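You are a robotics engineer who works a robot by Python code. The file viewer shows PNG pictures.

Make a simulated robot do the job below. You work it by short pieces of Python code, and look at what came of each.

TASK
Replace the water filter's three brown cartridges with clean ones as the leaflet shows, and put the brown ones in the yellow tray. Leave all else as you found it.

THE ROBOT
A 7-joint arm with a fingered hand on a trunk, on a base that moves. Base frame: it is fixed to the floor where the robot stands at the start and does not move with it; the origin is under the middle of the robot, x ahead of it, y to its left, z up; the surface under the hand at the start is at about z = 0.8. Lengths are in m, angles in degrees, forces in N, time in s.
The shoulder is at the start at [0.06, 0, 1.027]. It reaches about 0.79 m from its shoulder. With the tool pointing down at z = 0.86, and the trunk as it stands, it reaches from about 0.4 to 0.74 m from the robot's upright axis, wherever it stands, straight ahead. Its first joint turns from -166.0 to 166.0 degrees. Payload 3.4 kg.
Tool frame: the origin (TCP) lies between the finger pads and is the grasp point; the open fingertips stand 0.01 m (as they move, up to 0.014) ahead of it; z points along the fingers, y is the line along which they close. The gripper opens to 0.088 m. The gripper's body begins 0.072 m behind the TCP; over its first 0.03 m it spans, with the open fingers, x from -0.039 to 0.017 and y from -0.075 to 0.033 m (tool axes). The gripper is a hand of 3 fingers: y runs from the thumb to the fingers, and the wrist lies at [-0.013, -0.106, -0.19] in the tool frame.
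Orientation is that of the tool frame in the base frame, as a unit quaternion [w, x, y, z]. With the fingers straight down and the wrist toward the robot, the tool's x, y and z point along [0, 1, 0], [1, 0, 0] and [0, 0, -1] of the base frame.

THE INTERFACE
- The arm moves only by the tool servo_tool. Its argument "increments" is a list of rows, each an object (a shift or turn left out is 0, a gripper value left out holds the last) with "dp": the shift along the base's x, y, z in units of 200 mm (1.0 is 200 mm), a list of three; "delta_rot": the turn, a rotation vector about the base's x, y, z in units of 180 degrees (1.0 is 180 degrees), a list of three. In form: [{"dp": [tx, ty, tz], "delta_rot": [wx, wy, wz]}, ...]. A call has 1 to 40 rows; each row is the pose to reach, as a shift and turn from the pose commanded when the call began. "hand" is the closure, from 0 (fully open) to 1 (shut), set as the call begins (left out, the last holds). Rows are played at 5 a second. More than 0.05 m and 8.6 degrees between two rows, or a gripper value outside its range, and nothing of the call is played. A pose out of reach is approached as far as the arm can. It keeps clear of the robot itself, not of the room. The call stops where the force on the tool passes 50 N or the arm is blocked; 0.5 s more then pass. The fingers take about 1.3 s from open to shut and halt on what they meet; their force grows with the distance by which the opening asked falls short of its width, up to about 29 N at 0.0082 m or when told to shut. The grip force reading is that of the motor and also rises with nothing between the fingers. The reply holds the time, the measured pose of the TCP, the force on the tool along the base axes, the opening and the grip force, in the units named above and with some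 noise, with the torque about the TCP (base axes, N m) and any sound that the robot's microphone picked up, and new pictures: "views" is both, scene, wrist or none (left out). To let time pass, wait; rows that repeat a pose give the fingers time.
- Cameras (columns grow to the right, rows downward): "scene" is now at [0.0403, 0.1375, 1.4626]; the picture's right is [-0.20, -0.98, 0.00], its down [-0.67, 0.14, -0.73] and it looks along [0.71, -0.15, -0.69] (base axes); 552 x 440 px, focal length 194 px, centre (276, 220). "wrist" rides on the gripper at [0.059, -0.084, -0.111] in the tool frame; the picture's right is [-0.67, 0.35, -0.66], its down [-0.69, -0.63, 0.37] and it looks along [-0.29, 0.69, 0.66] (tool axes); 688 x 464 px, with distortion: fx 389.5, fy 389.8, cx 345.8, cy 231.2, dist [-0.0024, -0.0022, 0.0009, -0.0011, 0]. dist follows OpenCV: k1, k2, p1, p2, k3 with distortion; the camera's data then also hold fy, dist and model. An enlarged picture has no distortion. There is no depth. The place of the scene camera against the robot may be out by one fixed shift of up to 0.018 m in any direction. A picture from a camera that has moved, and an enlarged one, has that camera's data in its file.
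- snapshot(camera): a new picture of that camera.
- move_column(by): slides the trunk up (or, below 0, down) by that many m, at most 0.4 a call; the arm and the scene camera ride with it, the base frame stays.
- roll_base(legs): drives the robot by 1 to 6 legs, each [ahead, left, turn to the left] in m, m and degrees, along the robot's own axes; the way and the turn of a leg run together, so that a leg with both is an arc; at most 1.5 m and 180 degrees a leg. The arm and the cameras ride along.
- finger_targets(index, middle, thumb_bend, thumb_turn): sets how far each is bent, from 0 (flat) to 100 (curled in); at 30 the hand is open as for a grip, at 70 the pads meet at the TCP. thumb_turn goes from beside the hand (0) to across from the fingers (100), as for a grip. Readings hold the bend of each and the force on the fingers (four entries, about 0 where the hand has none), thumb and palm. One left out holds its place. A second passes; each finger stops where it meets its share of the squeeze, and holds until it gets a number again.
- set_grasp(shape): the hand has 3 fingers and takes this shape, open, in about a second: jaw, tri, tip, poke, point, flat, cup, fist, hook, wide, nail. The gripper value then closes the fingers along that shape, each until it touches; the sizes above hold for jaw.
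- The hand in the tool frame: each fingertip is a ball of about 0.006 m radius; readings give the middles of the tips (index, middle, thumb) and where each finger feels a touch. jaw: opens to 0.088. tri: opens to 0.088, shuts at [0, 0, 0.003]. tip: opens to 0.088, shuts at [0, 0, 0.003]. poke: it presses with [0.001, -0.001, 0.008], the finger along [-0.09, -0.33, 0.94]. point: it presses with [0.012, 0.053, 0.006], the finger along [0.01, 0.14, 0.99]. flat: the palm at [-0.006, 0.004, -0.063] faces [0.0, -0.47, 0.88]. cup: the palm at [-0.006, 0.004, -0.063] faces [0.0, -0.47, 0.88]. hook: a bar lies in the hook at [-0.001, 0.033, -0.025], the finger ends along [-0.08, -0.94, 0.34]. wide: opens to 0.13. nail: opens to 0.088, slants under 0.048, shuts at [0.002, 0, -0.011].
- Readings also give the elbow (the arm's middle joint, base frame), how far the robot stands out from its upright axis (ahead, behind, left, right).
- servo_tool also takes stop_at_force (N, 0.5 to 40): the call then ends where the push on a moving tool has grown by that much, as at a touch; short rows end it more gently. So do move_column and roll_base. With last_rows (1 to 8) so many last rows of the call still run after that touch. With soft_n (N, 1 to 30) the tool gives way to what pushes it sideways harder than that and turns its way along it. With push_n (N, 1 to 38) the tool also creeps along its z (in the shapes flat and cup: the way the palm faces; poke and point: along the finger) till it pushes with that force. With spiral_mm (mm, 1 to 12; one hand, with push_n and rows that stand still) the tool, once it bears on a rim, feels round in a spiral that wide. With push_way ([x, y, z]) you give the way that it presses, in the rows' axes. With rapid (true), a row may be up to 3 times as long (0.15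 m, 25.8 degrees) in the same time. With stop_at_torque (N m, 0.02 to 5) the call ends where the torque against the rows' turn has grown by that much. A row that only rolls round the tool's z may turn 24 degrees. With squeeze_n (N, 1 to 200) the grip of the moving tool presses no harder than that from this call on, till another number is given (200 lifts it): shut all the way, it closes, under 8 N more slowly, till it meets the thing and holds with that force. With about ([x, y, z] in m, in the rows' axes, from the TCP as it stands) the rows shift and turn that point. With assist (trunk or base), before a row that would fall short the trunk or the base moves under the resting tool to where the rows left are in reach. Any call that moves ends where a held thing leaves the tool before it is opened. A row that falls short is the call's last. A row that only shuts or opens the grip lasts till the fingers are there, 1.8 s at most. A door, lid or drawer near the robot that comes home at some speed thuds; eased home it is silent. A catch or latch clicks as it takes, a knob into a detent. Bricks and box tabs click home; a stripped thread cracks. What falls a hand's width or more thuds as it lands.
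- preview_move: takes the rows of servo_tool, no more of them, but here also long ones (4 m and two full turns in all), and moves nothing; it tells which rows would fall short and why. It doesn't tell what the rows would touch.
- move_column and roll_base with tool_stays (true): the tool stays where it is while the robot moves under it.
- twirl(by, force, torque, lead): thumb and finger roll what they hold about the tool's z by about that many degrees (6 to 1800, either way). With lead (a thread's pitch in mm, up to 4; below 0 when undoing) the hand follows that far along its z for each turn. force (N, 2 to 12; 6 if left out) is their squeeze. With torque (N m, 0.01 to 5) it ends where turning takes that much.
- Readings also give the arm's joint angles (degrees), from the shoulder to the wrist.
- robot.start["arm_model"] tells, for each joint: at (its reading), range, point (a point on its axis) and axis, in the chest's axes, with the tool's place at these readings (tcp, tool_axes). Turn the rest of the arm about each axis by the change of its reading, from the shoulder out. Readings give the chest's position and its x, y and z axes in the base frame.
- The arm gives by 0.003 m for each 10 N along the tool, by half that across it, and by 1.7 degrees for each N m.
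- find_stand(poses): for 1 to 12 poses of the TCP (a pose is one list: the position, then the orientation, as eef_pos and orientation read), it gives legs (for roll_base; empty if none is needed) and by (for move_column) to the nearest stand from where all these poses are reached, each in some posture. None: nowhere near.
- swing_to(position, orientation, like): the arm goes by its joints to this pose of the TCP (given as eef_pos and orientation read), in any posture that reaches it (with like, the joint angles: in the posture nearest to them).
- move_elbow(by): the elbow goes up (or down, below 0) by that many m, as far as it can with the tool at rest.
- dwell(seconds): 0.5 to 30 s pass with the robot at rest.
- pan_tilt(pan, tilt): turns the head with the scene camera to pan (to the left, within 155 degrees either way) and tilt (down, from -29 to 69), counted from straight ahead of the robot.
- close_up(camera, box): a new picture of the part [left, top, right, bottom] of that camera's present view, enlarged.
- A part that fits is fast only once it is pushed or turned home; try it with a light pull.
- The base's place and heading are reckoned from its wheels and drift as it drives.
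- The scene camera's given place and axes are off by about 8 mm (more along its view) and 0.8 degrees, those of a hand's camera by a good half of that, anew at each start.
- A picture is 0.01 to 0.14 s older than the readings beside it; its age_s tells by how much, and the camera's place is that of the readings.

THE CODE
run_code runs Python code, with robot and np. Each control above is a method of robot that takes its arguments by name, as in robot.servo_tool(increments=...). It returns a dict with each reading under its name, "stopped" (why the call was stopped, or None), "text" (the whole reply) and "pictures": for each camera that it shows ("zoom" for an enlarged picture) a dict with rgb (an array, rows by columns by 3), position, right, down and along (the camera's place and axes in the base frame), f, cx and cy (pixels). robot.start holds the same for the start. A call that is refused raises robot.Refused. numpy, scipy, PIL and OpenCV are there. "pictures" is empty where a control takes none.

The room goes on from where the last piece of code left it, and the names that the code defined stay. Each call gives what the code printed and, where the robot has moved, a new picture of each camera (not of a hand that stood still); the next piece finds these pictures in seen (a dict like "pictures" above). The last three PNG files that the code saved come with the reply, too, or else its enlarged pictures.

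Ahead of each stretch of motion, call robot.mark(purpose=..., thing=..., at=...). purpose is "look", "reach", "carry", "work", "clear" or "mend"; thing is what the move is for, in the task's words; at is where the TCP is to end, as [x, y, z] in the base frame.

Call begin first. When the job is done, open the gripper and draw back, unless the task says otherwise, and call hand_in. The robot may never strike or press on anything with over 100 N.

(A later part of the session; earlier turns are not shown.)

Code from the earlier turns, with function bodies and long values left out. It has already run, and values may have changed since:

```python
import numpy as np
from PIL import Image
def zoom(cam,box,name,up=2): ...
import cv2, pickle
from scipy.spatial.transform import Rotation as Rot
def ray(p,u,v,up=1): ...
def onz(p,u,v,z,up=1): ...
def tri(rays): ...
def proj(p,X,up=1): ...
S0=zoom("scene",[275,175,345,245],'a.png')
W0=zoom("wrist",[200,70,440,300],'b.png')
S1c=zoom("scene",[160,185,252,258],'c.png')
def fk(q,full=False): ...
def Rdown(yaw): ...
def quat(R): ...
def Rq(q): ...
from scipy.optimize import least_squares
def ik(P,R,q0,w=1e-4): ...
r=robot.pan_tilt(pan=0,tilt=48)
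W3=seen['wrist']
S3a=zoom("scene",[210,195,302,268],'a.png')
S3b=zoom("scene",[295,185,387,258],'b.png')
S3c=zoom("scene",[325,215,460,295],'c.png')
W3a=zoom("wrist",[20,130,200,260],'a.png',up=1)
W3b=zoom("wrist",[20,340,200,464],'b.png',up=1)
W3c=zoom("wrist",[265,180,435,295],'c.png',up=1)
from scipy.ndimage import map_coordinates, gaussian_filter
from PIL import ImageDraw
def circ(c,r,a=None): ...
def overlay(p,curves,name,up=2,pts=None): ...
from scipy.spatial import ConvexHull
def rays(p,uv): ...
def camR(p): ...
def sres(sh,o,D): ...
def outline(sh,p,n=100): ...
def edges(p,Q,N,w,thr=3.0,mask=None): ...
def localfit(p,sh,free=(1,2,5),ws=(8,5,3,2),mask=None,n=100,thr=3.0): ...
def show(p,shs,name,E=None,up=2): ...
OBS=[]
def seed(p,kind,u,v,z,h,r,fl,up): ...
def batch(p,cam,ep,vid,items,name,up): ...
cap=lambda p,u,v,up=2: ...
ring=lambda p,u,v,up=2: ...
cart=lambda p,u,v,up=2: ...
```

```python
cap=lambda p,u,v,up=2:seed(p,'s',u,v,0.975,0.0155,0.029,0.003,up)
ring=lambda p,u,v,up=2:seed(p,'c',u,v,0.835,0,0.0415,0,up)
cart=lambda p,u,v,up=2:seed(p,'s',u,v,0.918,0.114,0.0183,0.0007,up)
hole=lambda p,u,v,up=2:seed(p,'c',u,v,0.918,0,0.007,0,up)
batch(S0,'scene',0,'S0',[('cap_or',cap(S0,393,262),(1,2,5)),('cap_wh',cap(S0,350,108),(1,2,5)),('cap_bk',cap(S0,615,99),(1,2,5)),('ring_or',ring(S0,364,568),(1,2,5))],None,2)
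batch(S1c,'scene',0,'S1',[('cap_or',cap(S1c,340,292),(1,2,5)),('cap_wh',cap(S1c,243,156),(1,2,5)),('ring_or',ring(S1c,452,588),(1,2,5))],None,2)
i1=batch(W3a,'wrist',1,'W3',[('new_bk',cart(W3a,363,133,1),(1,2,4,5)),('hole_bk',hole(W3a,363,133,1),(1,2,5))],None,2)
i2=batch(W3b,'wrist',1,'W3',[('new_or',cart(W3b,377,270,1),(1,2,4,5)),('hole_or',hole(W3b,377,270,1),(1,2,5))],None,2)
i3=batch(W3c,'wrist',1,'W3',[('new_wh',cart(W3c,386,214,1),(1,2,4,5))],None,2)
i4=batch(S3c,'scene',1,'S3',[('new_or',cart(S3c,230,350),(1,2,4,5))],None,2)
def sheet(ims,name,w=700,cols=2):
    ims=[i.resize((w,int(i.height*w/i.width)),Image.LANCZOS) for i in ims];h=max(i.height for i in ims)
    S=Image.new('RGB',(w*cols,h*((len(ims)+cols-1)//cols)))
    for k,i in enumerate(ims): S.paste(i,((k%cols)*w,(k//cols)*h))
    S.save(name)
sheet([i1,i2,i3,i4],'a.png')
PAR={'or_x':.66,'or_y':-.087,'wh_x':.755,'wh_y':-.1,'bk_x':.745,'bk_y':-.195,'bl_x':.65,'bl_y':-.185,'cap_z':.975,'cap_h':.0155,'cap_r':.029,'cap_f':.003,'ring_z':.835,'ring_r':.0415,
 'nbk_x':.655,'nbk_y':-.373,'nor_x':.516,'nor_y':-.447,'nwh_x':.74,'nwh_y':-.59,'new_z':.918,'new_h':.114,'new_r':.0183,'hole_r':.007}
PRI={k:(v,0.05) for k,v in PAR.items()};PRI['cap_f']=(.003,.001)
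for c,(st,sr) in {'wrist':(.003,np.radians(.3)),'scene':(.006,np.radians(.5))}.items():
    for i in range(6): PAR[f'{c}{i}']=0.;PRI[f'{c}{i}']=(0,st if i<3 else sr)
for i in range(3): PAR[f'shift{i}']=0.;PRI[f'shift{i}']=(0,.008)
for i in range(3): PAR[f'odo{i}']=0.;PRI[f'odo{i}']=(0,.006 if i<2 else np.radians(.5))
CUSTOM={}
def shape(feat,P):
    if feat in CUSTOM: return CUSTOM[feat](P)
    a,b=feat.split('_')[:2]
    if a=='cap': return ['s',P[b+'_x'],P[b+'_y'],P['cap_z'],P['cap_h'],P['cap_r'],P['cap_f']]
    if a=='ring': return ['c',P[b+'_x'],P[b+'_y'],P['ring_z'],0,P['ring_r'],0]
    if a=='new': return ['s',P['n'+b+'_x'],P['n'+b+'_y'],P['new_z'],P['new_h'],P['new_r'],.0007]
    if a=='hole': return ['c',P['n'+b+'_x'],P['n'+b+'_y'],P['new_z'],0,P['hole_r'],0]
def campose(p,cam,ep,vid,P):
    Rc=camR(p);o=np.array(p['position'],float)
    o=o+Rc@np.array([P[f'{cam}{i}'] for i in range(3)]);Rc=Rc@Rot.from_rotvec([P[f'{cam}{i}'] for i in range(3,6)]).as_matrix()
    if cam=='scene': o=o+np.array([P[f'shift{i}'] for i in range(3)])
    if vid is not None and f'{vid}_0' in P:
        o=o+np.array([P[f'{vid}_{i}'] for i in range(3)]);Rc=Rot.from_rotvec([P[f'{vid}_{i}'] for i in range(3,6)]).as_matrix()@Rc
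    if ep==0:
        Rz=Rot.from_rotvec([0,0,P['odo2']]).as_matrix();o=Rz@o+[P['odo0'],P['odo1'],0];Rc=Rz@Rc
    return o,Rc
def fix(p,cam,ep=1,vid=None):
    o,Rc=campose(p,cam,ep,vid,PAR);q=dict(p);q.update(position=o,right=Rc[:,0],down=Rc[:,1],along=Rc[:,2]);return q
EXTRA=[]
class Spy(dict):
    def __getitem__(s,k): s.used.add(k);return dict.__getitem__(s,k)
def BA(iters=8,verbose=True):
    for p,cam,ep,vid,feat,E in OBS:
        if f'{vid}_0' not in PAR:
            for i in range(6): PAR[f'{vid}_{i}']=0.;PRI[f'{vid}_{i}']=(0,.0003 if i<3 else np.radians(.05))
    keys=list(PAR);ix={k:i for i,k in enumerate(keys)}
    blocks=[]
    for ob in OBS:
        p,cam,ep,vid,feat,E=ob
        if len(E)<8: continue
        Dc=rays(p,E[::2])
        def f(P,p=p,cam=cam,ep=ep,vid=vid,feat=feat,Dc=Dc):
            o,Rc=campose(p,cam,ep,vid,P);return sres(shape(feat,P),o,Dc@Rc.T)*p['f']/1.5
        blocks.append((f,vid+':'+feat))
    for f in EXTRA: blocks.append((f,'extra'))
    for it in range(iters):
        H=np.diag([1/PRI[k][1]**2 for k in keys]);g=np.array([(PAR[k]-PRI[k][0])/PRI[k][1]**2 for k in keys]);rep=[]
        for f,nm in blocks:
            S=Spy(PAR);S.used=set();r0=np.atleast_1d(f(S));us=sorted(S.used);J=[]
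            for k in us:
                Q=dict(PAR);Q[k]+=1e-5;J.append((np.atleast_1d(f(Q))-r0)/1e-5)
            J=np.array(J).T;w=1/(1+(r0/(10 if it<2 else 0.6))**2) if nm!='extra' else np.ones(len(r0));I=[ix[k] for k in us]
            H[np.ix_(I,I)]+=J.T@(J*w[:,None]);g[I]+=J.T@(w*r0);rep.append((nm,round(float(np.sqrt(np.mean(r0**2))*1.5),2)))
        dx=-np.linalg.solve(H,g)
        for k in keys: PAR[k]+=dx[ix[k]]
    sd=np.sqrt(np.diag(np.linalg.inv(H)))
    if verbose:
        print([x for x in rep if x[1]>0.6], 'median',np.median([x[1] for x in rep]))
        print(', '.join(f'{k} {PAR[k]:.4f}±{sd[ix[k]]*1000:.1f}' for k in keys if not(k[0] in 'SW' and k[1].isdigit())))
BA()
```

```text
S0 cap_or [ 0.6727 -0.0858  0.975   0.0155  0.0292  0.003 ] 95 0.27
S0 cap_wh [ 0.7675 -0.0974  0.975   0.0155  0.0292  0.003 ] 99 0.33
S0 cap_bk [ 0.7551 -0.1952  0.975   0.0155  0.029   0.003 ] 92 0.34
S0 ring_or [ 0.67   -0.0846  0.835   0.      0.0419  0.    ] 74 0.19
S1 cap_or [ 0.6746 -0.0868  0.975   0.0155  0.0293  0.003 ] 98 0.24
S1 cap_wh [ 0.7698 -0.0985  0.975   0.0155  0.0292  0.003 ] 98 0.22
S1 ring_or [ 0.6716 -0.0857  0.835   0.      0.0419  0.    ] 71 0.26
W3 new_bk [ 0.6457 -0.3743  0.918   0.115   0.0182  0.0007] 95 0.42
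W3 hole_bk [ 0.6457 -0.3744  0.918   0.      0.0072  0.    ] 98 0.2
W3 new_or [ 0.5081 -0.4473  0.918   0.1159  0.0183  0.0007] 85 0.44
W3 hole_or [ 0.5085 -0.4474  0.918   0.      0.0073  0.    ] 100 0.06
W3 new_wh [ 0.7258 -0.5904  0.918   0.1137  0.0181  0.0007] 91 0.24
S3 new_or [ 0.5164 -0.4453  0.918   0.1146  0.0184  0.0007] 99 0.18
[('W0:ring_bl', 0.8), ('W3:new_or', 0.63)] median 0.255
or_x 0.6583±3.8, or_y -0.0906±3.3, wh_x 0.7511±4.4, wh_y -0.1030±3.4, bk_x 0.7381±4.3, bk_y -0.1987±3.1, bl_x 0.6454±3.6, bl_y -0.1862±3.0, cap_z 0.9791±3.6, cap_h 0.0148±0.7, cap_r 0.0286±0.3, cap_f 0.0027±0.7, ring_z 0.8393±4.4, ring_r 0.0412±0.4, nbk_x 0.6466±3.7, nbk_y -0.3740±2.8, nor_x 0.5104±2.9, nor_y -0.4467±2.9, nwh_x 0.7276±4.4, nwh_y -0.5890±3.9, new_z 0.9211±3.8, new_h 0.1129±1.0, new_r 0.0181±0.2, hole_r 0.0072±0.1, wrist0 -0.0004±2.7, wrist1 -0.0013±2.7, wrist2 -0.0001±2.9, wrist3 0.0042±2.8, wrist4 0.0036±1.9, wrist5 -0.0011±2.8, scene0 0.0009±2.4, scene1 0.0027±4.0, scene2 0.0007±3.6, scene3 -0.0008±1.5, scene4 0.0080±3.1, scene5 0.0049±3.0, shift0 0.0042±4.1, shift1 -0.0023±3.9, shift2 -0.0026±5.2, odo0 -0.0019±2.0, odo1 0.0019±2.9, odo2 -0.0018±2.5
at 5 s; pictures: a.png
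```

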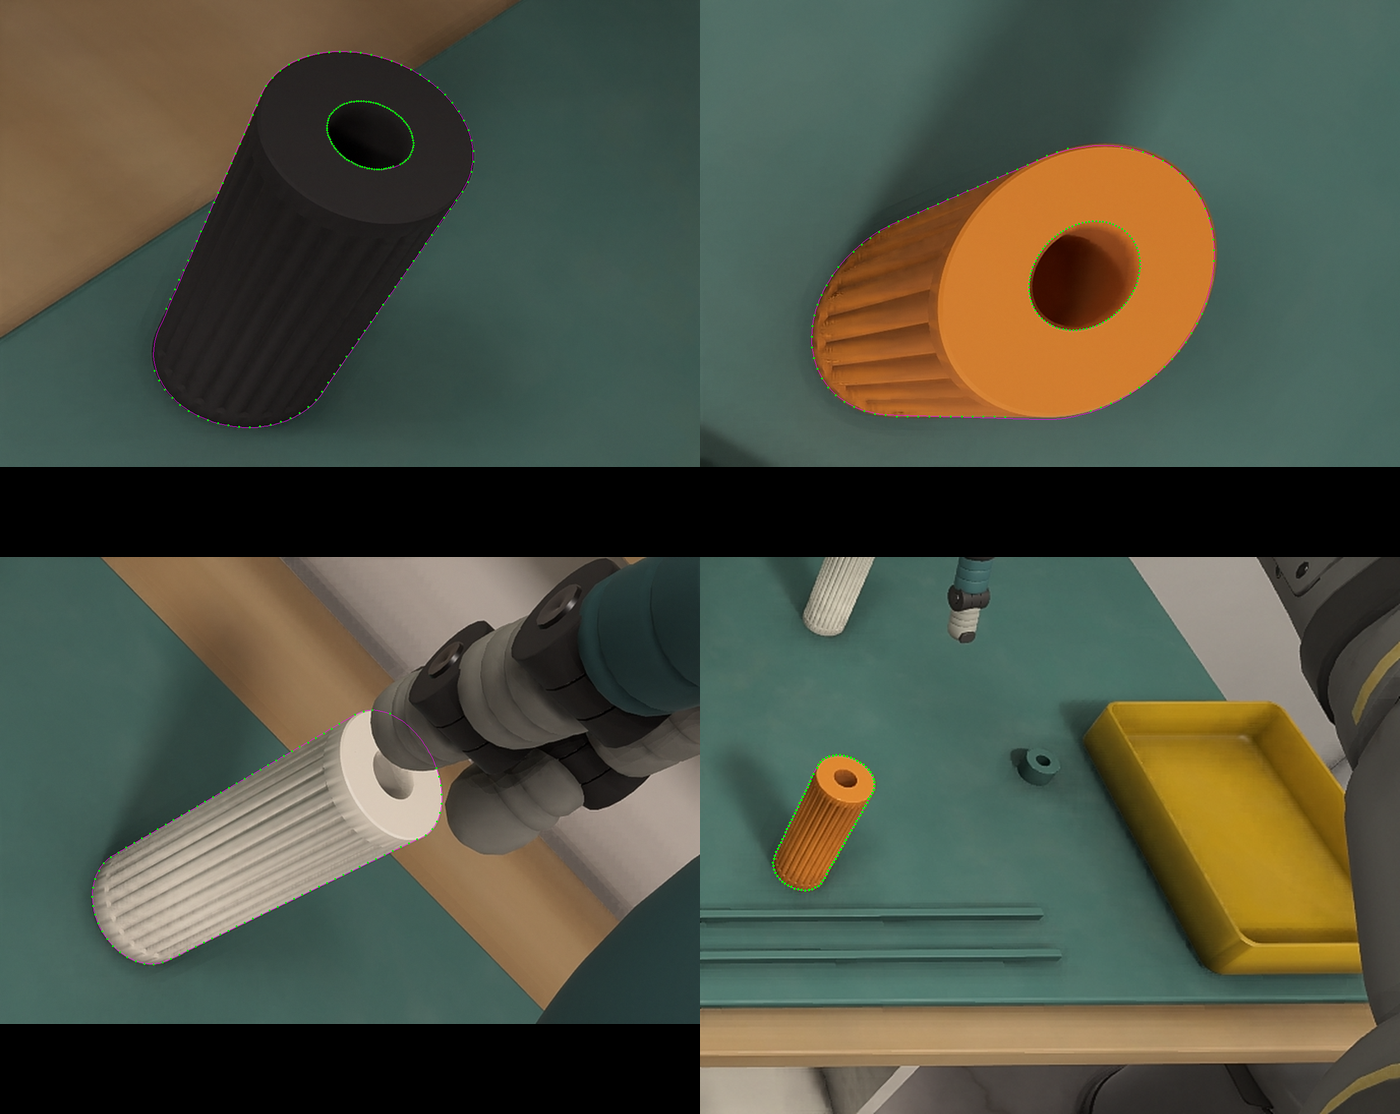

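```python
from scipy.interpolate import PchipInterpolator
from scipy.spatial.transform import Slerp
LAST=r
CMD=[np.array([0.5463,-0.4695,1.0685]),Rq([0.0,0.793,0.609,0.001])]
def yawof(R): return float(np.degrees(np.arctan2(R[1,1],R[0,1])))
def brief(r):
    print('t',r['time_s'],'stop',r['stopped'],'| pos',r['eef_pos'],'yaw %.1f'%yawof(Rq(r['orientation'])),'z-axis',np.round(Rq(r['orientation'])[:,2],3),'| F',r['ft_force'],'M',r['moment'],'| w',r['gripper_width'],'gf',r['gripper_force'],'ff',r['finger forces'],'tips',r['fingertips'],'| q',r['joint angles'],'trunk',r['trunk travel left (down, up)'])
    known={'stopped','text','time_s','eef_pos','orientation','ft_force','moment','gripper_width','gripper_force','shape','bend','finger forces','fingertips','joint angles','elbow','trunk travel left (down, up)','robot x, y, heading','stands out','chest position','chest axes','head pan, tilt','pictures'}
    ex={k:v for k,v in r.items() if k not in known}
    if ex: print('   ',ex)
def mkrows(Ps,Rs):
    return [{'dp':[float(x) for x in (P-CMD[0])/0.2],'delta_rot':[float(x) for x in Rot.from_matrix(R@CMD[1].T).as_rotvec()/np.pi]} for P,R in zip(Ps,Rs)]
def play(Ps,Rs,quiet=False,**kw):
    global LAST
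    r=robot.servo_tool(increments=mkrows(Ps,Rs),**kw);LAST=r
    if r['stopped'] or 'soft_n' in kw or 'push_n' in kw: CMD[:]=[np.array(r['eef_pos']),Rq(r['orientation'])]
    else: CMD[:]=[np.array(Ps[-1],float),Rs[-1]]
    if not quiet: brief(r)
    return r
def plan(way,yaw=None,step=0.04,rad=0.04,rot=(0,1),R1=None):
    W=[CMD[0]]+[np.array(w,float) for w in way];pts=[W[0]]
    for a,b,c in zip(W[:-2],W[1:-1],W[2:]):
        la=np.linalg.norm(a-b);lc=np.linalg.norm(c-b);d=min(rad,la/2,lc/2)
        p0=b+(a-b)/la*d;p1=b+(c-b)/lc*d
        pts+=[(1-t)**2*p0+2*t*(1-t)*b+t*t*p1 for t in np.linspace(0,1,9)]
    pts=np.array(pts+[W[-1]]);d=np.r_[0,np.cumsum(np.linalg.norm(np.diff(pts,axis=0),axis=1))]
    if R1 is None: R1=CMD[1] if yaw is None else Rdown(yaw)
    rv=Rot.from_matrix(R1@CMD[1].T).as_rotvec();ang=np.degrees(np.linalg.norm(rv))
    n=max(1,int(np.ceil(d[-1]/step))+(2 if d[-1]>step else 0))
    while True:
        v=np.ones(n)
        if n>=3: v[0]=v[-1]=.45
        if n>=7: v[0]=v[-1]=.3;v[1]=v[-2]=.7
        f=np.cumsum(v)/v.sum();g=np.clip((f-rot[0])/(rot[1]-rot[0]),0,1)
        if np.max(np.diff(np.r_[0,g]))*ang<8 and np.max(np.diff(np.r_[0,f]))*d[-1]<=step*1.02: break
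        n+=1
    Ps=[np.array([np.interp(x*d[-1],d,pts[:,i]) for i in range(3)]) for x in f]
    Rs=[Rot.from_rotvec(rv*x).as_matrix()@CMD[1] for x in g]
    return Ps,Rs
def go(way,yaw=None,step=0.04,rad=0.04,rot=(0,1),R1=None,hold=0,**kw):
    Ps,Rs=plan(way,yaw,step,rad,rot,R1);Ps+=[Ps[-1]]*hold;Rs+=[Rs[-1]]*hold
    return play(Ps,Rs,**kw)
def stay(n=1,**kw): return play([CMD[0]]*n,[CMD[1]]*n,**kw)
XY=lambda k:np.array([PAR[k+'_x'],PAR[k+'_y']])
tgt=[*XY('or'),1.02]
Ps,Rs=plan([[*XY('or'),1.068],tgt],20)
print(robot.preview_move(increments=mkrows(Ps,Rs))['text'])
robot.mark(purpose="reach", thing="housing over the brown cartridge on the orange ring", at=[float(x) for x in tgt])
r=play(Ps,Rs)
```

```text
every row is in reach
fingertips at the last pose, as now bent (base frame): [[0.703, -0.07, 1.019], [0.709, -0.083, 1.018], [0.612, -0.109, 1.02]]
t 8.8 stop None | pos [0.6596, -0.0901, 1.0228] yaw 19.9 z-axis [-0.005 -0.007 -1.   ] | F [0.2, 0.0, 0.0] M [-0.03, 0.01, 0.0] | w 0.0876 gf 0.0 ff [0.0, 0.0, 0.0, 0.1, 0.0, 0.1] tips [[0.0058, 0.049, 0.0023], [-0.0094, 0.05, 0.0024], [0.0004, -0.0496, 0.001]] | q [-21.4, 10.0, 13.1, 98.4, -2.7, 35.2, 0.4] trunk [-0.5, 0.09]
    {"joints allow a turn about the tool's z of": [110.0, -110.0]}
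at 9 s; pictures: scene, wrist
```

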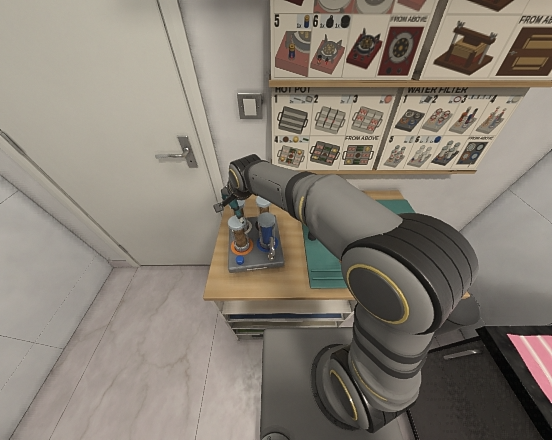

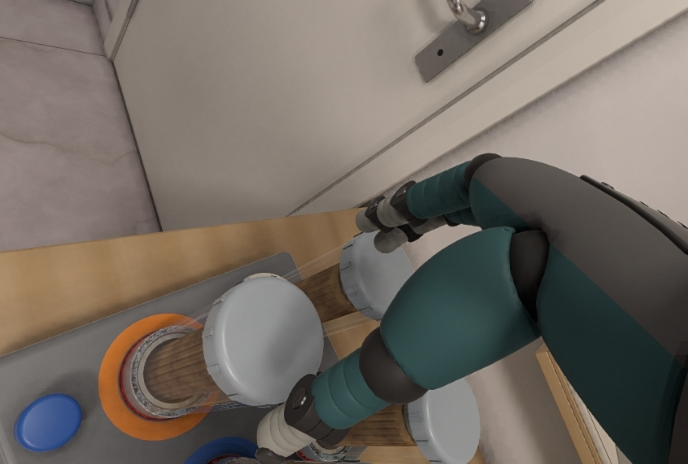

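```python
r=robot.snapshot(camera="wrist");print(r['text'],r.keys())
W4=r['pictures']['wrist']
print({k:v for k,v in W4.items() if k!='rgb'})
def pic(cam,box): return robot.close_up(camera=cam,box=[float(b) for b in box])['pictures']['zoom']
def addview(p,cam,vid,feats,ws=(6,4,2),mask=None,minfrac=0.3,free=(1,2)):
    q=fix(p,cam);shs=[];Es=[np.zeros((0,2))]
    for ft in feats:
        sh0=shape(ft,PAR);sh,E,e=localfit(q,sh0,free=free+(5,),ws=ws,mask=mask)
        ok=len(E)>=100*minfrac and e<0.55
        print(vid,ft,'d(mm)',np.round((np.array(sh[1:6])-sh0[1:6])*1000,1),len(E),round(e,2),ok)
        shs.append(sh);Es.append(E)
        if ok: OBS.append([p,cam,1,vid,ft,E])
    return show(q,shs,None,np.concatenate(Es))
def tcp_from(p):
    Rc=camR(p);R=Rc@CAMT.T;return np.array(p['position'])-R@CAMP,R
w0=robot.start['pictures']['wrist'];R0=Rq(robot.start['orientation'])
CAMT=np.array(R0.T@camR(w0));CAMP=R0.T@(np.array(w0['position'])-robot.start['eef_pos']);print(CAMT,CAMP)
print(tcp_from(W4))
W4a=pic('wrist',[80,225,500,464])
addview(W4a,'wrist','W4',['cap_or','cap_wh','cap_bk','ring_or'],ws=(10,6,3,2)).save('a.png')
S4a=pic('scene',[205,180,297,253]);Image.fromarray(S4a['rgb']).resize((1104,880),Image.LANCZOS).save('b.png')
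BA()
```

```text
taken dict_keys(['stopped', 'text', 'taken', 'pictures'])
{'position': array([ 0.5599, -0.0633,  1.1323]), 'right': array([ 0.5594, -0.5069,  0.6559]), 'down': array([-0.3585, -0.8614, -0.36  ]), 'along': array([ 0.7473, -0.0338, -0.6635]), 'f': 389.5, 'cx': 345.8, 'cy': 231.2, 'fy': 389.8, 'dist': array([-0.0024, -0.0022,  0.0009, -0.0011,  0.    ]), 'model': 'radial', 'age_s': 0.032}
[[-0.6693 -0.6863 -0.2847]
 [ 0.3482 -0.6282  0.6958]
 [-0.6564  0.3665  0.6594]] [ 0.0594 -0.0851 -0.1111]
(array([ 0.6595, -0.0907,  1.0208]), array([[-0.3412,  0.94  , -0.0057],
       [ 0.94  ,  0.3411, -0.0053],
       [-0.003 , -0.0072, -1.    ]]))
W4 cap_or d(mm) [-0.5 -1.4  0.   0.  -0.2] 76 0.3 True
W4 cap_wh d(mm) [-1.2 -1.5  0.   0.  -0.1] 62 0.24 True
W4 cap_bk d(mm) [-1.  -0.7  0.   0.  -0.3] 59 0.28 True
W4 ring_or d(mm) [ 0.1 -1.7  0.   0.  -0.2] 87 0.18 True
[('W0:ring_bl', 0.72), ('W3:new_or', 0.64)] median 0.265
or_x 0.6600±3.2, or_y -0.0926±2.3, wh_x 0.7525±3.6, wh_y -0.1050±2.6, bk_x 0.7396±3.6, bk_y -0.2006±2.6, bl_x 0.6470±3.1, bl_y -0.1882±2.3, cap_z 0.9782±3.0, cap_h 0.0147±0.6, cap_r 0.0286±0.2, cap_f 0.0025±0.6, ring_z 0.8384±3.3, ring_r 0.0411±0.2, nbk_x 0.6470±3.4, nbk_y -0.3752±2.5, nor_x 0.5112±2.8, nor_y -0.4477±2.4, nwh_x 0.7277±4.0, nwh_y -0.5895±3.4, new_z 0.9219±3.2, new_h 0.1127±0.7, new_r 0.0180±0.1, hole_r 0.0072±0.1, wrist0 0.0009±2.5, wrist1 -0.0016±2.3, wrist2 0.0010±2.8, wrist3 0.0034±2.4, wrist4 0.0026±1.6, wrist5 -0.0012±2.4, scene0 0.0015±2.3, scene1 0.0024±3.7, scene2 0.0004±3.5, scene3 -0.0016±1.4, scene4 0.0078±2.7, scene5 0.0047±2.6, shift0 0.0063±2.1, shift1 -0.0036±2.5, shift2 -0.0036±5.1, odo0 -0.0016±1.2, odo1 0.0009±1.8, odo2 -0.0016±2.1
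at 9 s; pictures: a.png, b.png
```

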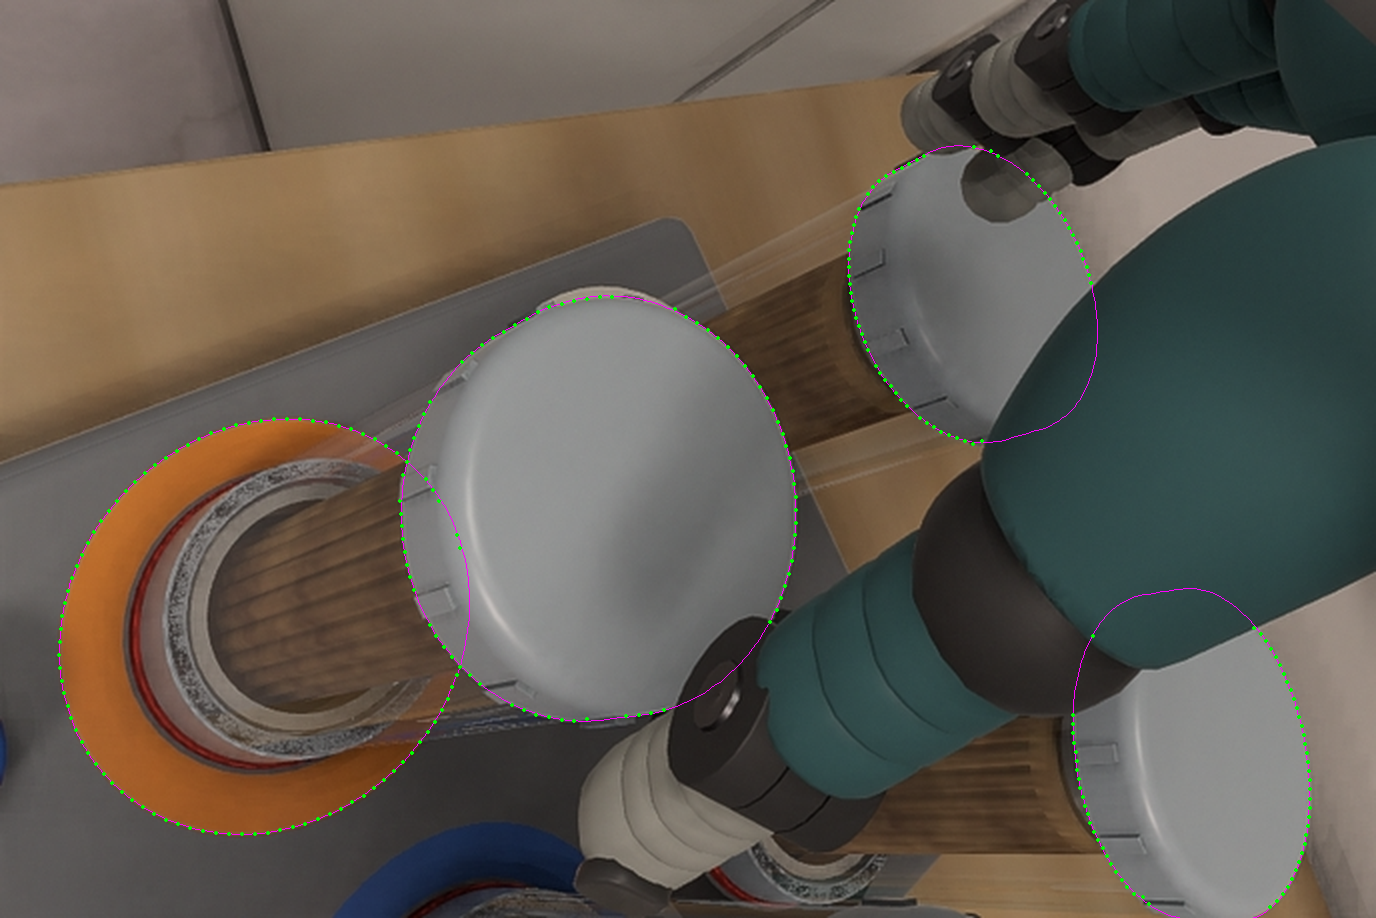

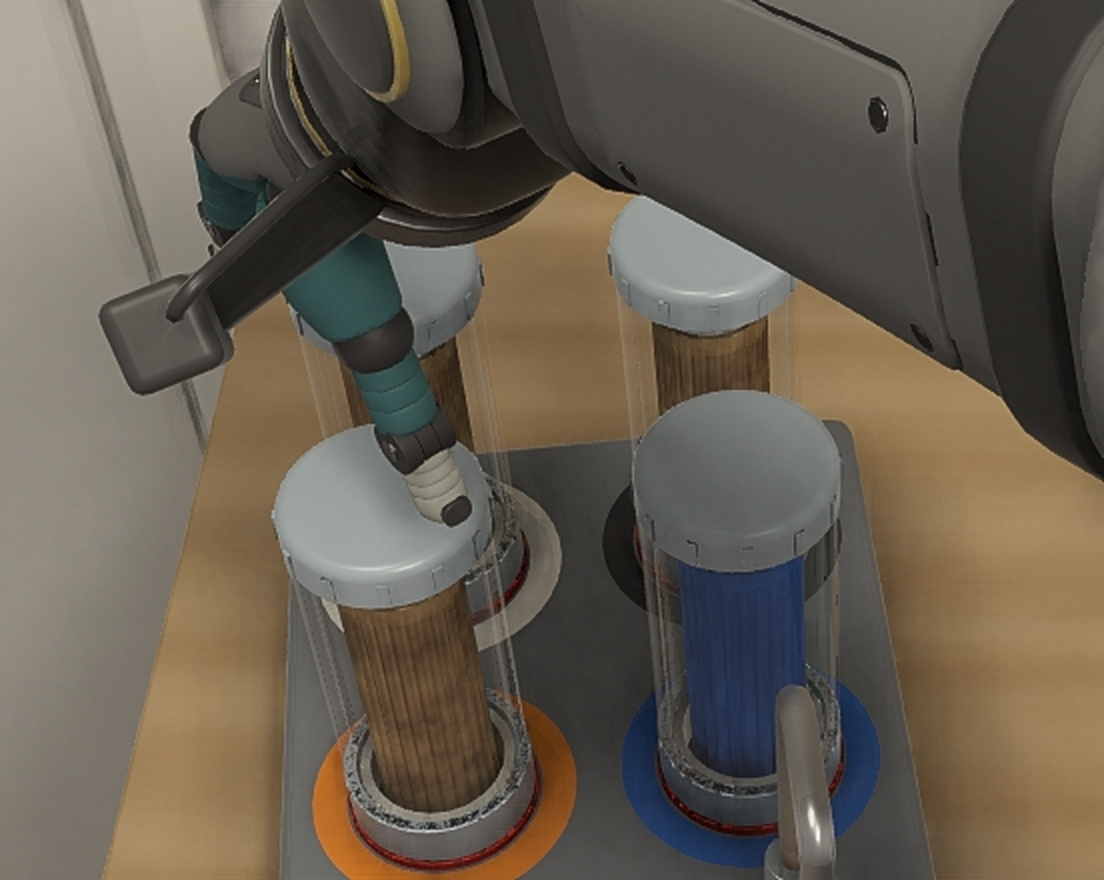

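```python
tips=np.array(LAST['fingertips'])
def tipview(p,tips,rad=0.006,corr=True):
    P,R=tcp_from(p);q=fix(p,'wrist') if corr else p
    return show(q,[['s',*(P+R@t+[0,0,rad]),2*rad,rad,rad] for t in tips],None)
F1=pic('wrist',[340,185,455,262]);F2=pic('wrist',[235,385,352,464])
tipview(F1,tips[:2]).save('a.png');tipview(F2,tips[2:]).save('b.png')
```

```text
at 9 s; pictures: a.png, b.png
```

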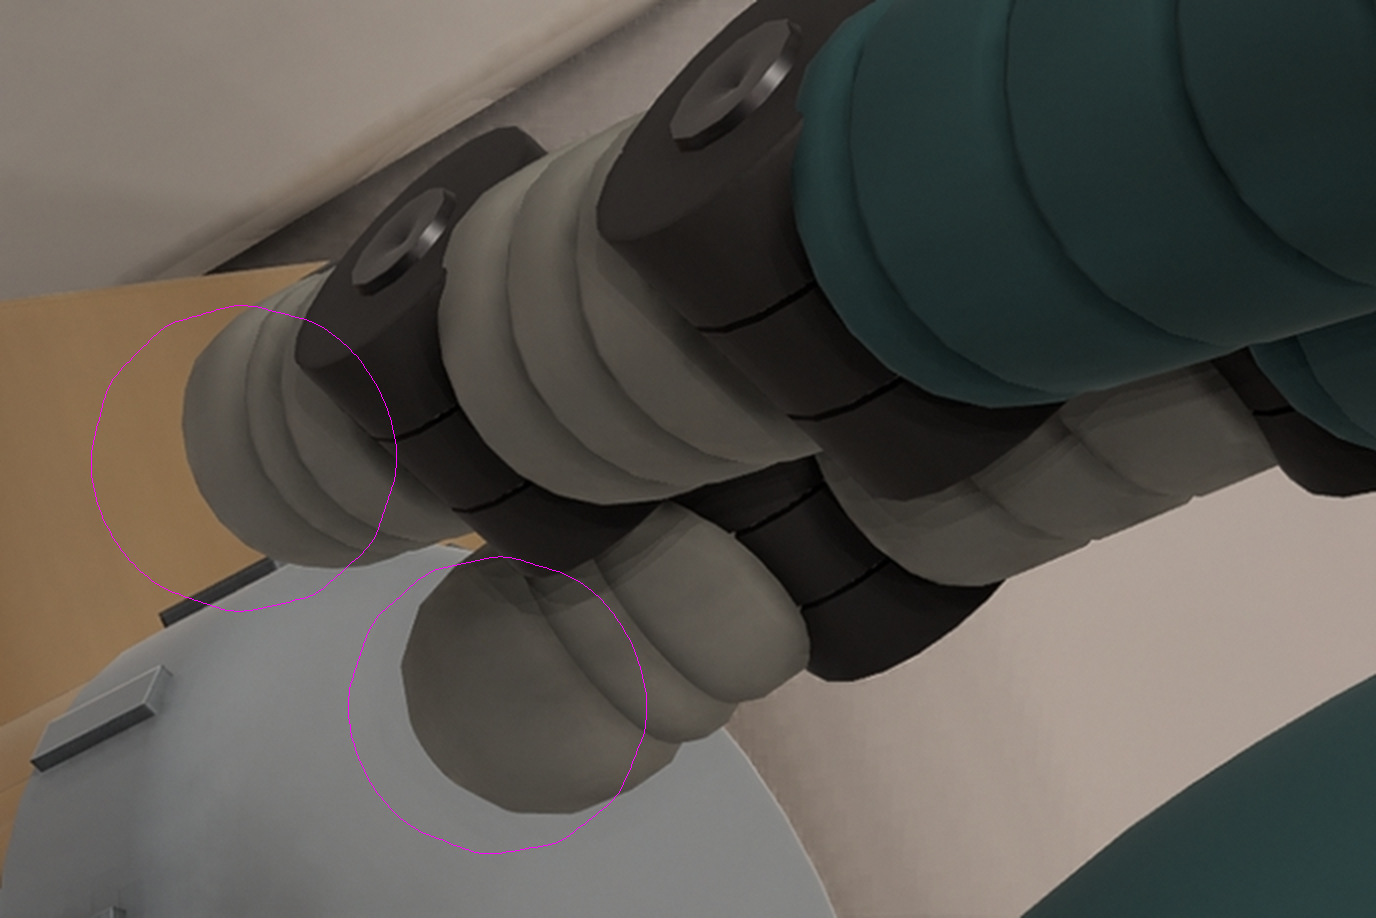

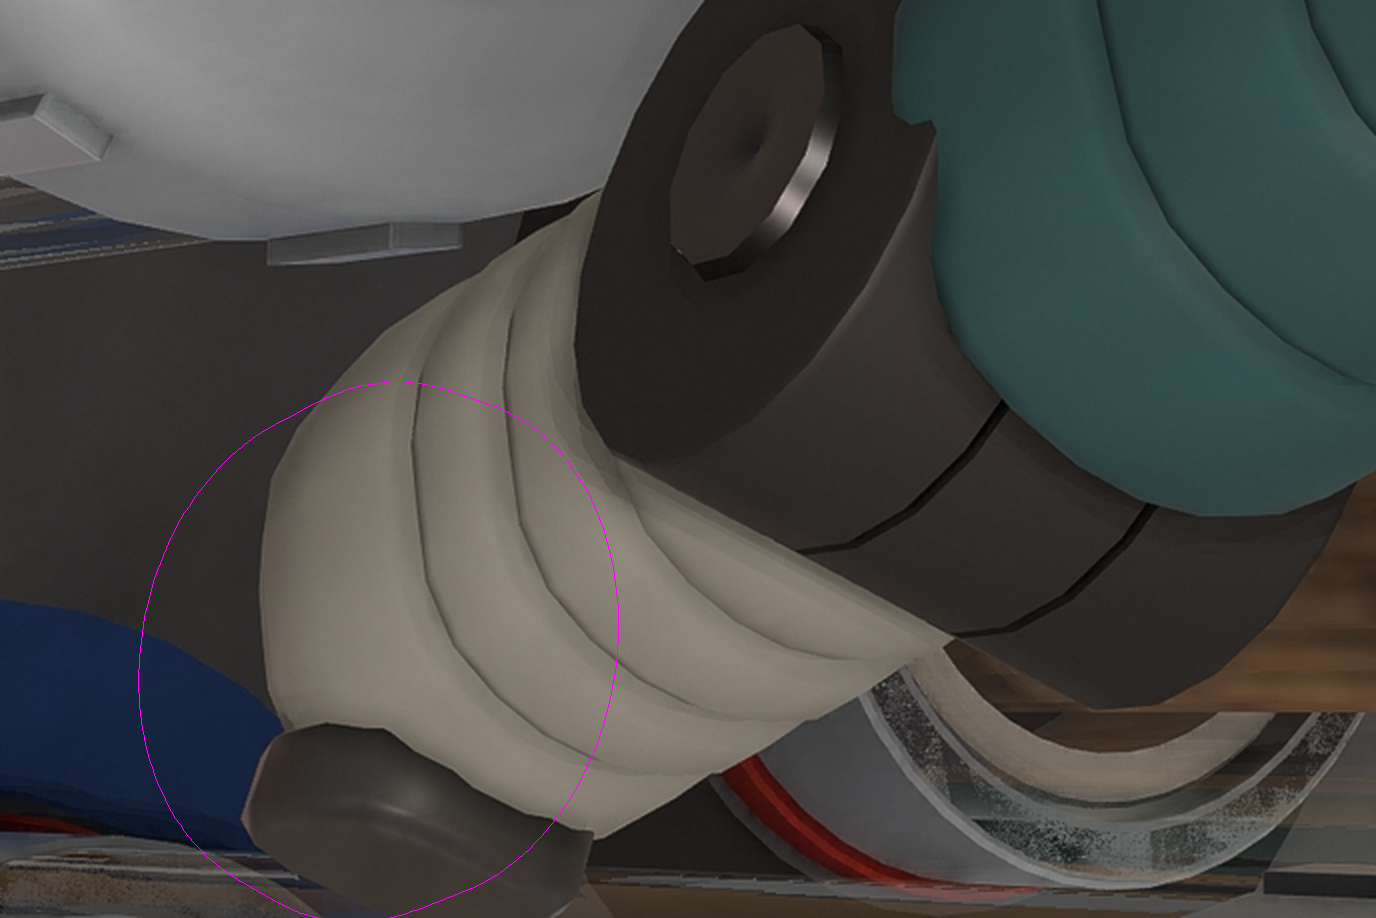

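```python
def tipobs(p,uv2,tip,sig=0.0009):
    P,R=tcp_from(p);X=P+R@np.array(tip);Dc=rays(p,[[(uv2[0]+.5)/2-.5,(uv2[1]+.5)/2-.5]])[0]
    def f(Pa):
        o,Rc=campose(p,'wrist',1,None,Pa);d=Rc@Dc;v=X-o;return (v-d*(v@d))/sig
    return f
EXTRA+=[tipobs(F1,(325,425),tips[0],.0012),tipobs(F1,(548,668),tips[1],.0012),tipobs(F2,(500,600),tips[2],.0012)]
BA()
def tcp_for(xy,yaw,z,off=(-0.0007,0.0)):
    R=Rdown(yaw);d=R@np.array([off[0],off[1],0]);return np.array([xy[0]-d[0],xy[1]-d[1],z])
g=tcp_for(XY('or'),20,PAR['cap_z']-0.0062)
robot.mark(purpose="reach", thing="housing over the brown cartridge on the orange ring", at=[float(x) for x in g])
r=go([g],20,step=0.02,hand=0.12,hold=1)
print(g)
```

```text
[('W0:ring_bl', 0.71), ('W3:new_or', 0.64)] median 0.27
or_x 0.6579±1.7, or_y -0.0923±0.8, wh_x 0.7501±2.0, wh_y -0.1046±0.9, bk_x 0.7373±1.9, bk_y -0.1999±1.0, bl_x 0.6450±1.6, bl_y -0.1877±0.9, cap_z 0.9766±1.9, cap_h 0.0146±0.6, cap_r 0.0285±0.1, cap_f 0.0025±0.6, ring_z 0.8371±2.2, ring_r 0.0410±0.1, nbk_x 0.6450±1.7, nbk_y -0.3741±1.2, nor_x 0.5097±1.3, nor_y -0.4463±1.3, nwh_x 0.7255±1.9, nwh_y -0.5876±2.0, new_z 0.9206±2.1, new_h 0.1123±0.5, new_r 0.0180±0.1, hole_r 0.0072±0.0, wrist0 -0.0017±0.7, wrist1 -0.0003±0.7, wrist2 0.0011±1.9, wrist3 0.0037±1.6, wrist4 0.0024±1.3, wrist5 -0.0016±1.5, scene0 0.0015±2.3, scene1 0.0033±3.6, scene2 0.0010±3.5, scene3 -0.0017±1.4, scene4 0.0075±2.0, scene5 0.0043±1.7, shift0 0.0059±2.0, shift1 -0.0036±2.4, shift2 -0.0056±4.7, odo0 -0.0012±0.8, odo1 0.0002±1.6, odo2 -0.0017±2.1
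t 10.3 stop None | pos [0.6582, -0.0914, 0.9718] yaw 19.9 z-axis [-0.005 -0.007 -1.   ] | F [-0.3, 0.4, -0.3] M [0.04, 0.01, 0.0] | w 0.0786 gf 0.0 ff [0.0, 0.0, 0.0, 0.0, 0.1, 0.0] tips [[0.005, 0.0413, 0.0053], [-0.0094, 0.0442, 0.0049], [0.0002, -0.0451, 0.002]] | q [-21.5, 12.5, 12.7, 105.0, -3.9, 26.1, 1.0] trunk [-0.5, 0.09]
    {"joints allow a turn about the tool's z of": [130.0, -120.0]}
[ 0.6576 -0.0917  0.9704]
at 10 s; pictures: scene, wrist
```

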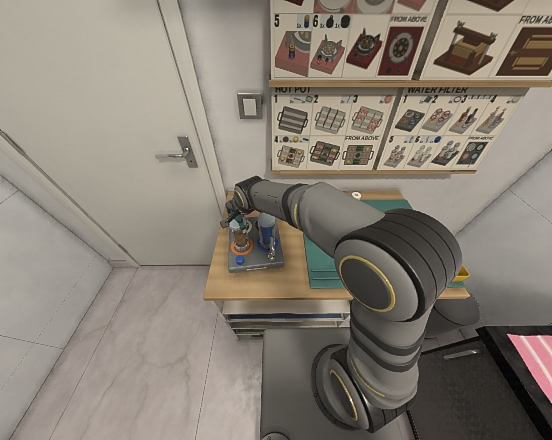

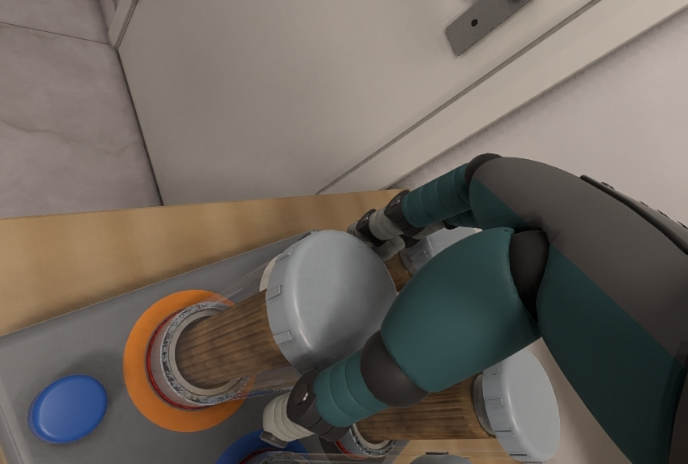

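```python
W5a=pic('wrist',[110,200,570,464])
print(tcp_from(W5a))
i1=addview(W5a,'wrist','W5',['cap_or','cap_bk','ring_or'],ws=(6,3,2))
BA()
S5a=pic('scene',[205,185,297,258])
P,R=tcp_from(W5a);tips=np.array(LAST['fingertips']);print([P+R@t for t in tips])
i2=show(fix(S5a,'scene'),[['s',*(P+R@t+[0,0,.006]),.012,.006,.006] for t in tips]+[shape('cap_or',PAR)],None)
i1.save('a.png');i2.save('b.png')
```

```text
(array([ 0.6584, -0.0933,  0.9709]), array([[-0.3408,  0.9401, -0.006 ],
       [ 0.9401,  0.3407, -0.006 ],
       [-0.0036, -0.0077, -1.    ]]))
W5 cap_or d(mm) [ 2.1 -0.8  0.   0.   0.9] 41 0.29 True
W5 cap_bk d(mm) [ 3.4 -1.5  0.   0.   0.3] 79 0.31 True
W5 ring_or d(mm) [ 2.1 -0.2  0.   0.   0.2] 84 0.15 True
[('W0:ring_bl', 0.76), ('W3:new_or', 0.64), ('W5:cap_or', 0.77)] median 0.27
or_x 0.6571±1.6, or_y -0.0919±0.8, wh_x 0.7491±1.8, wh_y -0.1043±0.9, bk_x 0.7362±1.7, bk_y -0.1994±1.0, bl_x 0.6441±1.5, bl_y -0.1870±0.9, cap_z 0.9783±1.7, cap_h 0.0145±0.5, cap_r 0.0285±0.1, cap_f 0.0024±0.5, ring_z 0.8394±2.0, ring_r 0.0409±0.1, nbk_x 0.6444±1.6, nbk_y -0.3733±1.2, nor_x 0.5091±1.2, nor_y -0.4452±1.2, nwh_x 0.7244±1.8, nwh_y -0.5868±1.9, new_z 0.9218±2.1, new_h 0.1122±0.5, new_r 0.0180±0.1, hole_r 0.0072±0.0, wrist0 -0.0019±0.7, wrist1 -0.0007±0.7, wrist2 -0.0003±1.8, wrist3 0.0025±1.6, wrist4 0.0029±1.2, wrist5 -0.0002±1.5, scene0 0.0014±2.3, scene1 0.0034±3.6, scene2 0.0008±3.5, scene3 -0.0014±1.4, scene4 0.0090±1.9, scene5 0.0057±1.6, shift0 0.0063±1.9, shift1 -0.0024±2.3, shift2 -0.0053±4.7, odo0 -0.0001±0.8, odo1 0.0000±1.5, odo2 -0.0015±2.0
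[array([ 0.6955, -0.0746,  0.9652]), array([ 0.7031, -0.0871,  0.9657]), array([ 0.6159, -0.1085,  0.9692])]
at 10 s; pictures: a.png, b.png
```

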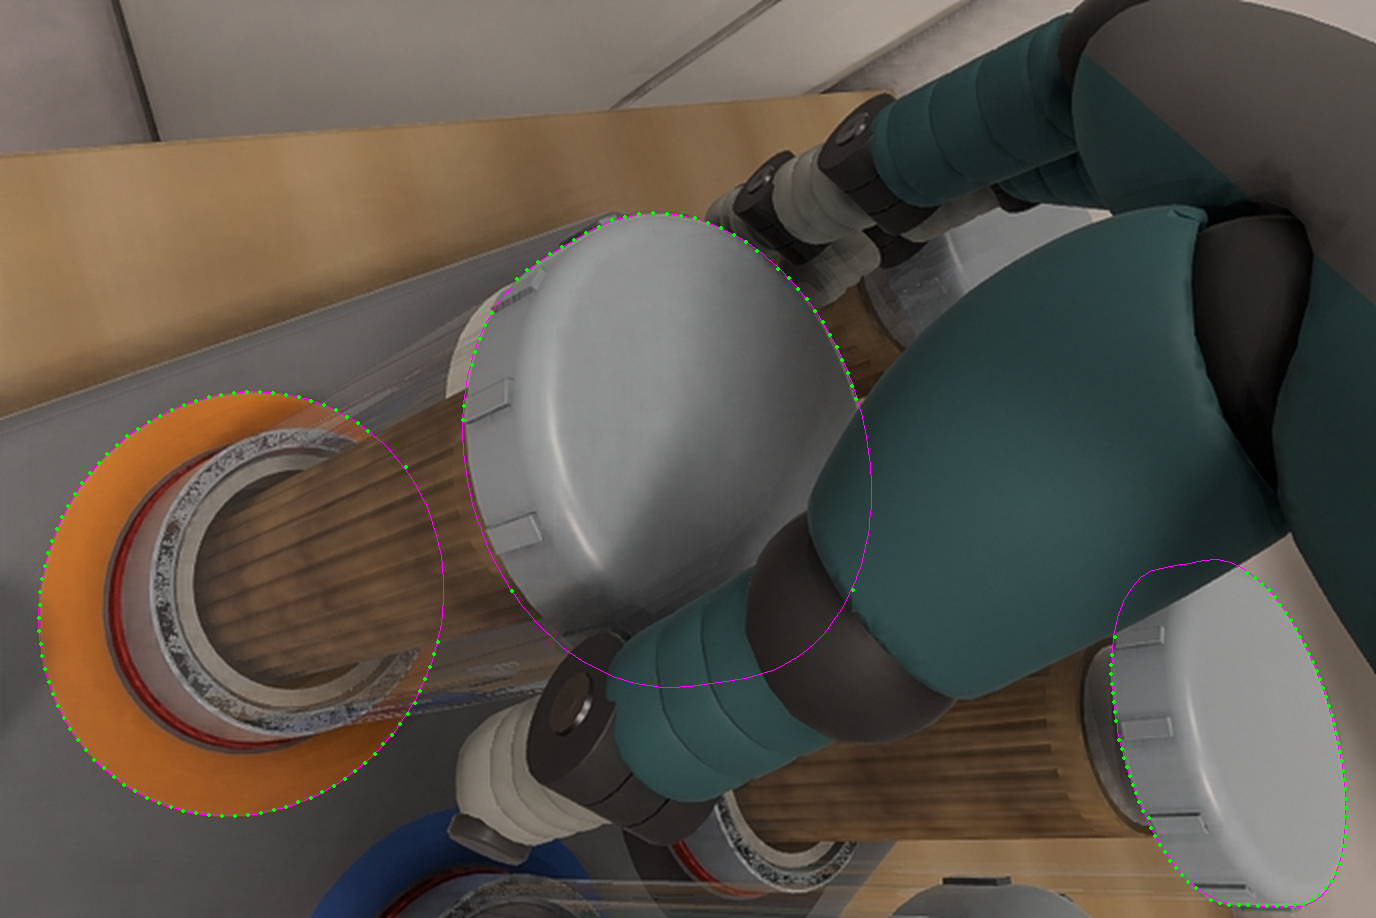

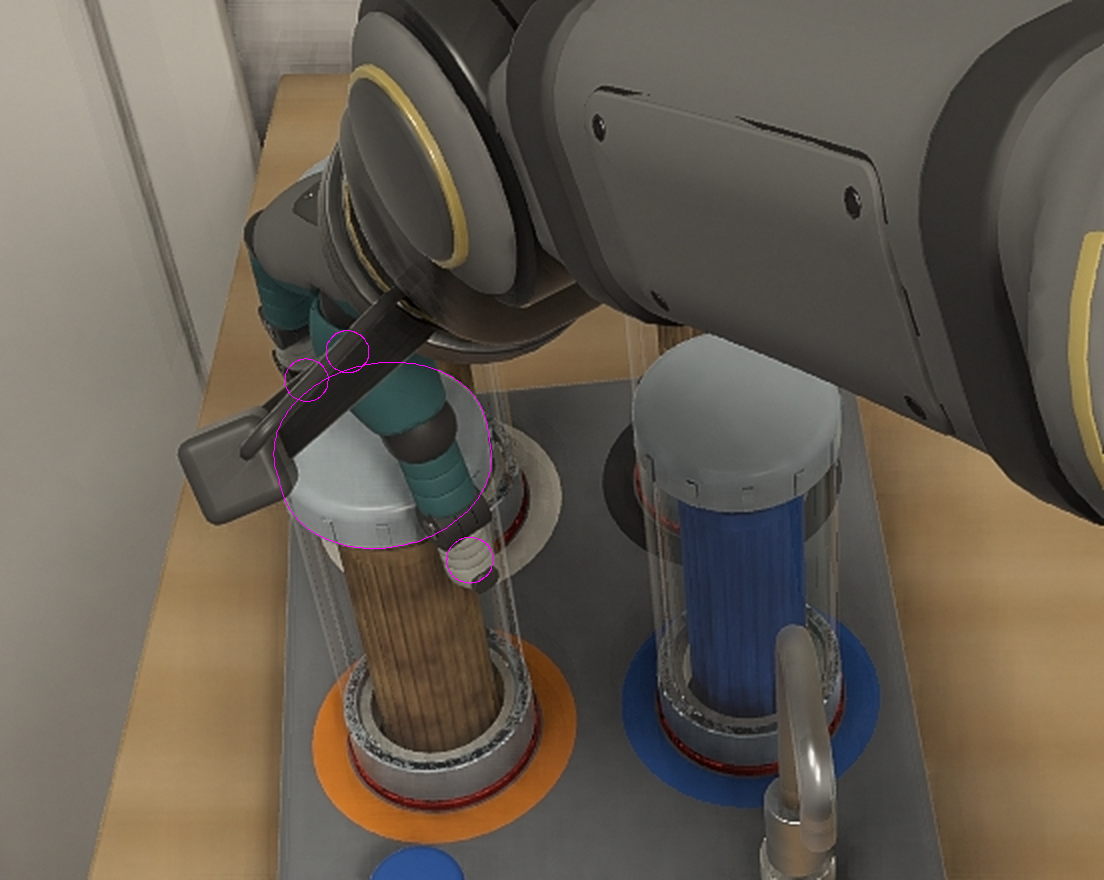

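```python
for i in range(5):
    p=robot.snapshot(camera="wrist")['pictures']['wrist'];P,R=tcp_from(p);print(P,R[:,2],round(yawof(R),2))
print(tcp_from(seen['wrist']))
print(robot.preview_move(increments=[{'dp':[0,0,0]}]))
q=LAST['joint angles'];Pm,Tm=fk(q);C=np.array(LAST['chest axes']);print(C@Pm+LAST['chest position'],(C@Tm)[:,2],LAST['chest position'],LAST['robot x, y, heading'])
```

```text
[ 0.6584 -0.0933  0.9709] [-0.006 -0.006 -1.   ] 19.92
[ 0.6584 -0.0933  0.9709] [-0.006 -0.006 -1.   ] 19.92
[ 0.6584 -0.0933  0.9709] [-0.006 -0.006 -1.   ] 19.92
[ 0.6584 -0.0933  0.9709] [-0.006 -0.006 -1.   ] 19.92
[ 0.6584 -0.0933  0.9709] [-0.006 -0.006 -1.   ] 19.92
(array([ 0.6584, -0.0933,  0.9709]), array([[-0.3408,  0.9401, -0.006 ],
       [ 0.9401,  0.3407, -0.006 ],
       [-0.0036, -0.0077, -1.    ]]))
{'stopped': None, 'text': 'every row is in reach\nfingertips at the last pose, as now bent (base frame): [[0.695, -0.074, 0.966], [0.703, -0.086, 0.967], [0.616, -0.108, 0.969]]', 'every row is in reach': '', 'fingertips at the last pose, as now bent (base frame)': [[0.695, -0.074, 0.966], [0.703, -0.086, 0.967], [0.616, -0.108, 0.969]], 'pictures': {}}
[0.5162 0.1432 0.9725] [-0.0021 -0.0042 -1.    ] [0.1435, -0.242, 1.0269] [0.1426, -0.2468, -15.0]
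at 10 s; pictures: scene, wrist
```

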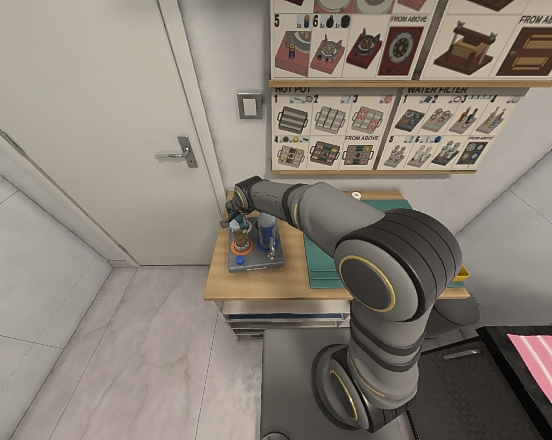

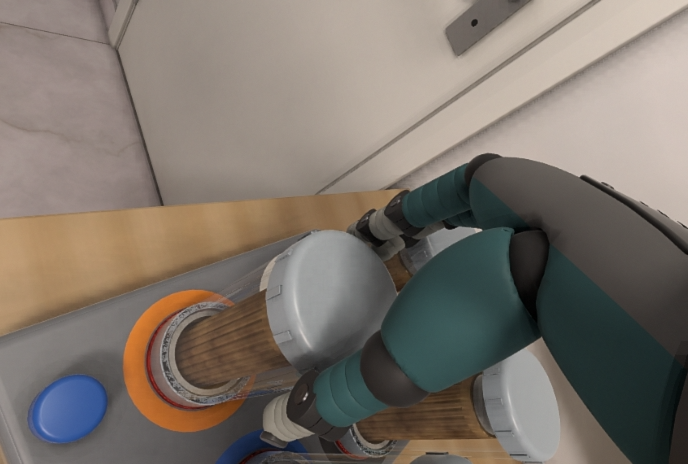

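```python
for k in list(PRI):
    if k[0] in 'SW' and k[1].isdigit(): PRI[k]=(0,.0006 if int(k[-1])<3 else np.radians(.08))
r=stay(1,hand=1.0)
print(r['text'])
```

```text
t 12.3 stop None | pos [0.6561, -0.0947, 0.9719] yaw 19.8 z-axis [-0.005 -0.004 -1.   ] | F [-4.1, -2.9, -0.1] M [-0.03, 0.07, 0.0] | w 0.0499 gf 28.7 ff [11.2, 11.7, 0.0, 0.1, 27.6, 0.0] tips [[0.004, 0.0336, 0.006], [-0.0083, 0.0307, 0.0028], [0.0002, -0.0303, 0.0029]] | q [-21.5, 12.4, 12.7, 105.2, -3.8, 26.2, 0.9] trunk [-0.5, 0.09]
    {'mean force': [-1.37, -0.75, 0.24], 'touch': [[0.0038, 0.0293, 0.0055], [-0.0079, 0.028, 0.0029], [-0.0005, -0.0271, 0.0033]], "joints allow a turn about the tool's z of": [130.0, -120.0]}
time_s: 12.3
eef_pos: [0.6561, -0.0947, 0.9719]
orientation: [-0.001, 0.575, 0.818, -0.003]
ft_force: [-4.1, -2.9, -0.1]
mean force: [-1.37, -0.75, 0.24]
moment: [-0.03, 0.07, 0.0]
gripper_width: 0.0499
gripper_force: 28.7
shape: jaw
bend: [43.0, 47.0, 54.0, 100.0]
finger forces: [11.2, 11.7, 0.0, 0.1, 27.6, 0.0]
fingertips: [[0.004, 0.0336, 0.006], [-0.0083, 0.0307, 0.0028], [0.0002, -0.0303, 0.0029]]
touch: [[0.0038, 0.0293, 0.0055], [-0.0079, 0.028, 0.0029], [-0.0005, -0.0271, 0.0033]]
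joint angles: [-21.5, 12.4, 12.7, 105.2, -3.8, 26.2, 0.9]
elbow: [0.2914, -0.241, 1.2737]
joints allow a turn about the tool's z of: [130.0, -120.0]
trunk travel left (down, up): [-0.5, 0.09]
robot x, y, heading: [0.1425, -0.2469, -15.0]
stands out: [0.514, 0.276, 0.312, 0.27]
chest position: [0.1415, -0.2429, 1.0259]
chest axes: [[0.9665, -0.2568, 0.0008], [0.2568, 0.9665, -0.0005], [-0.0007, 0.0007, 1.0]]
head pan, tilt: [0.0, 48.1]
at 12 s; pictures: scene, wrist
```

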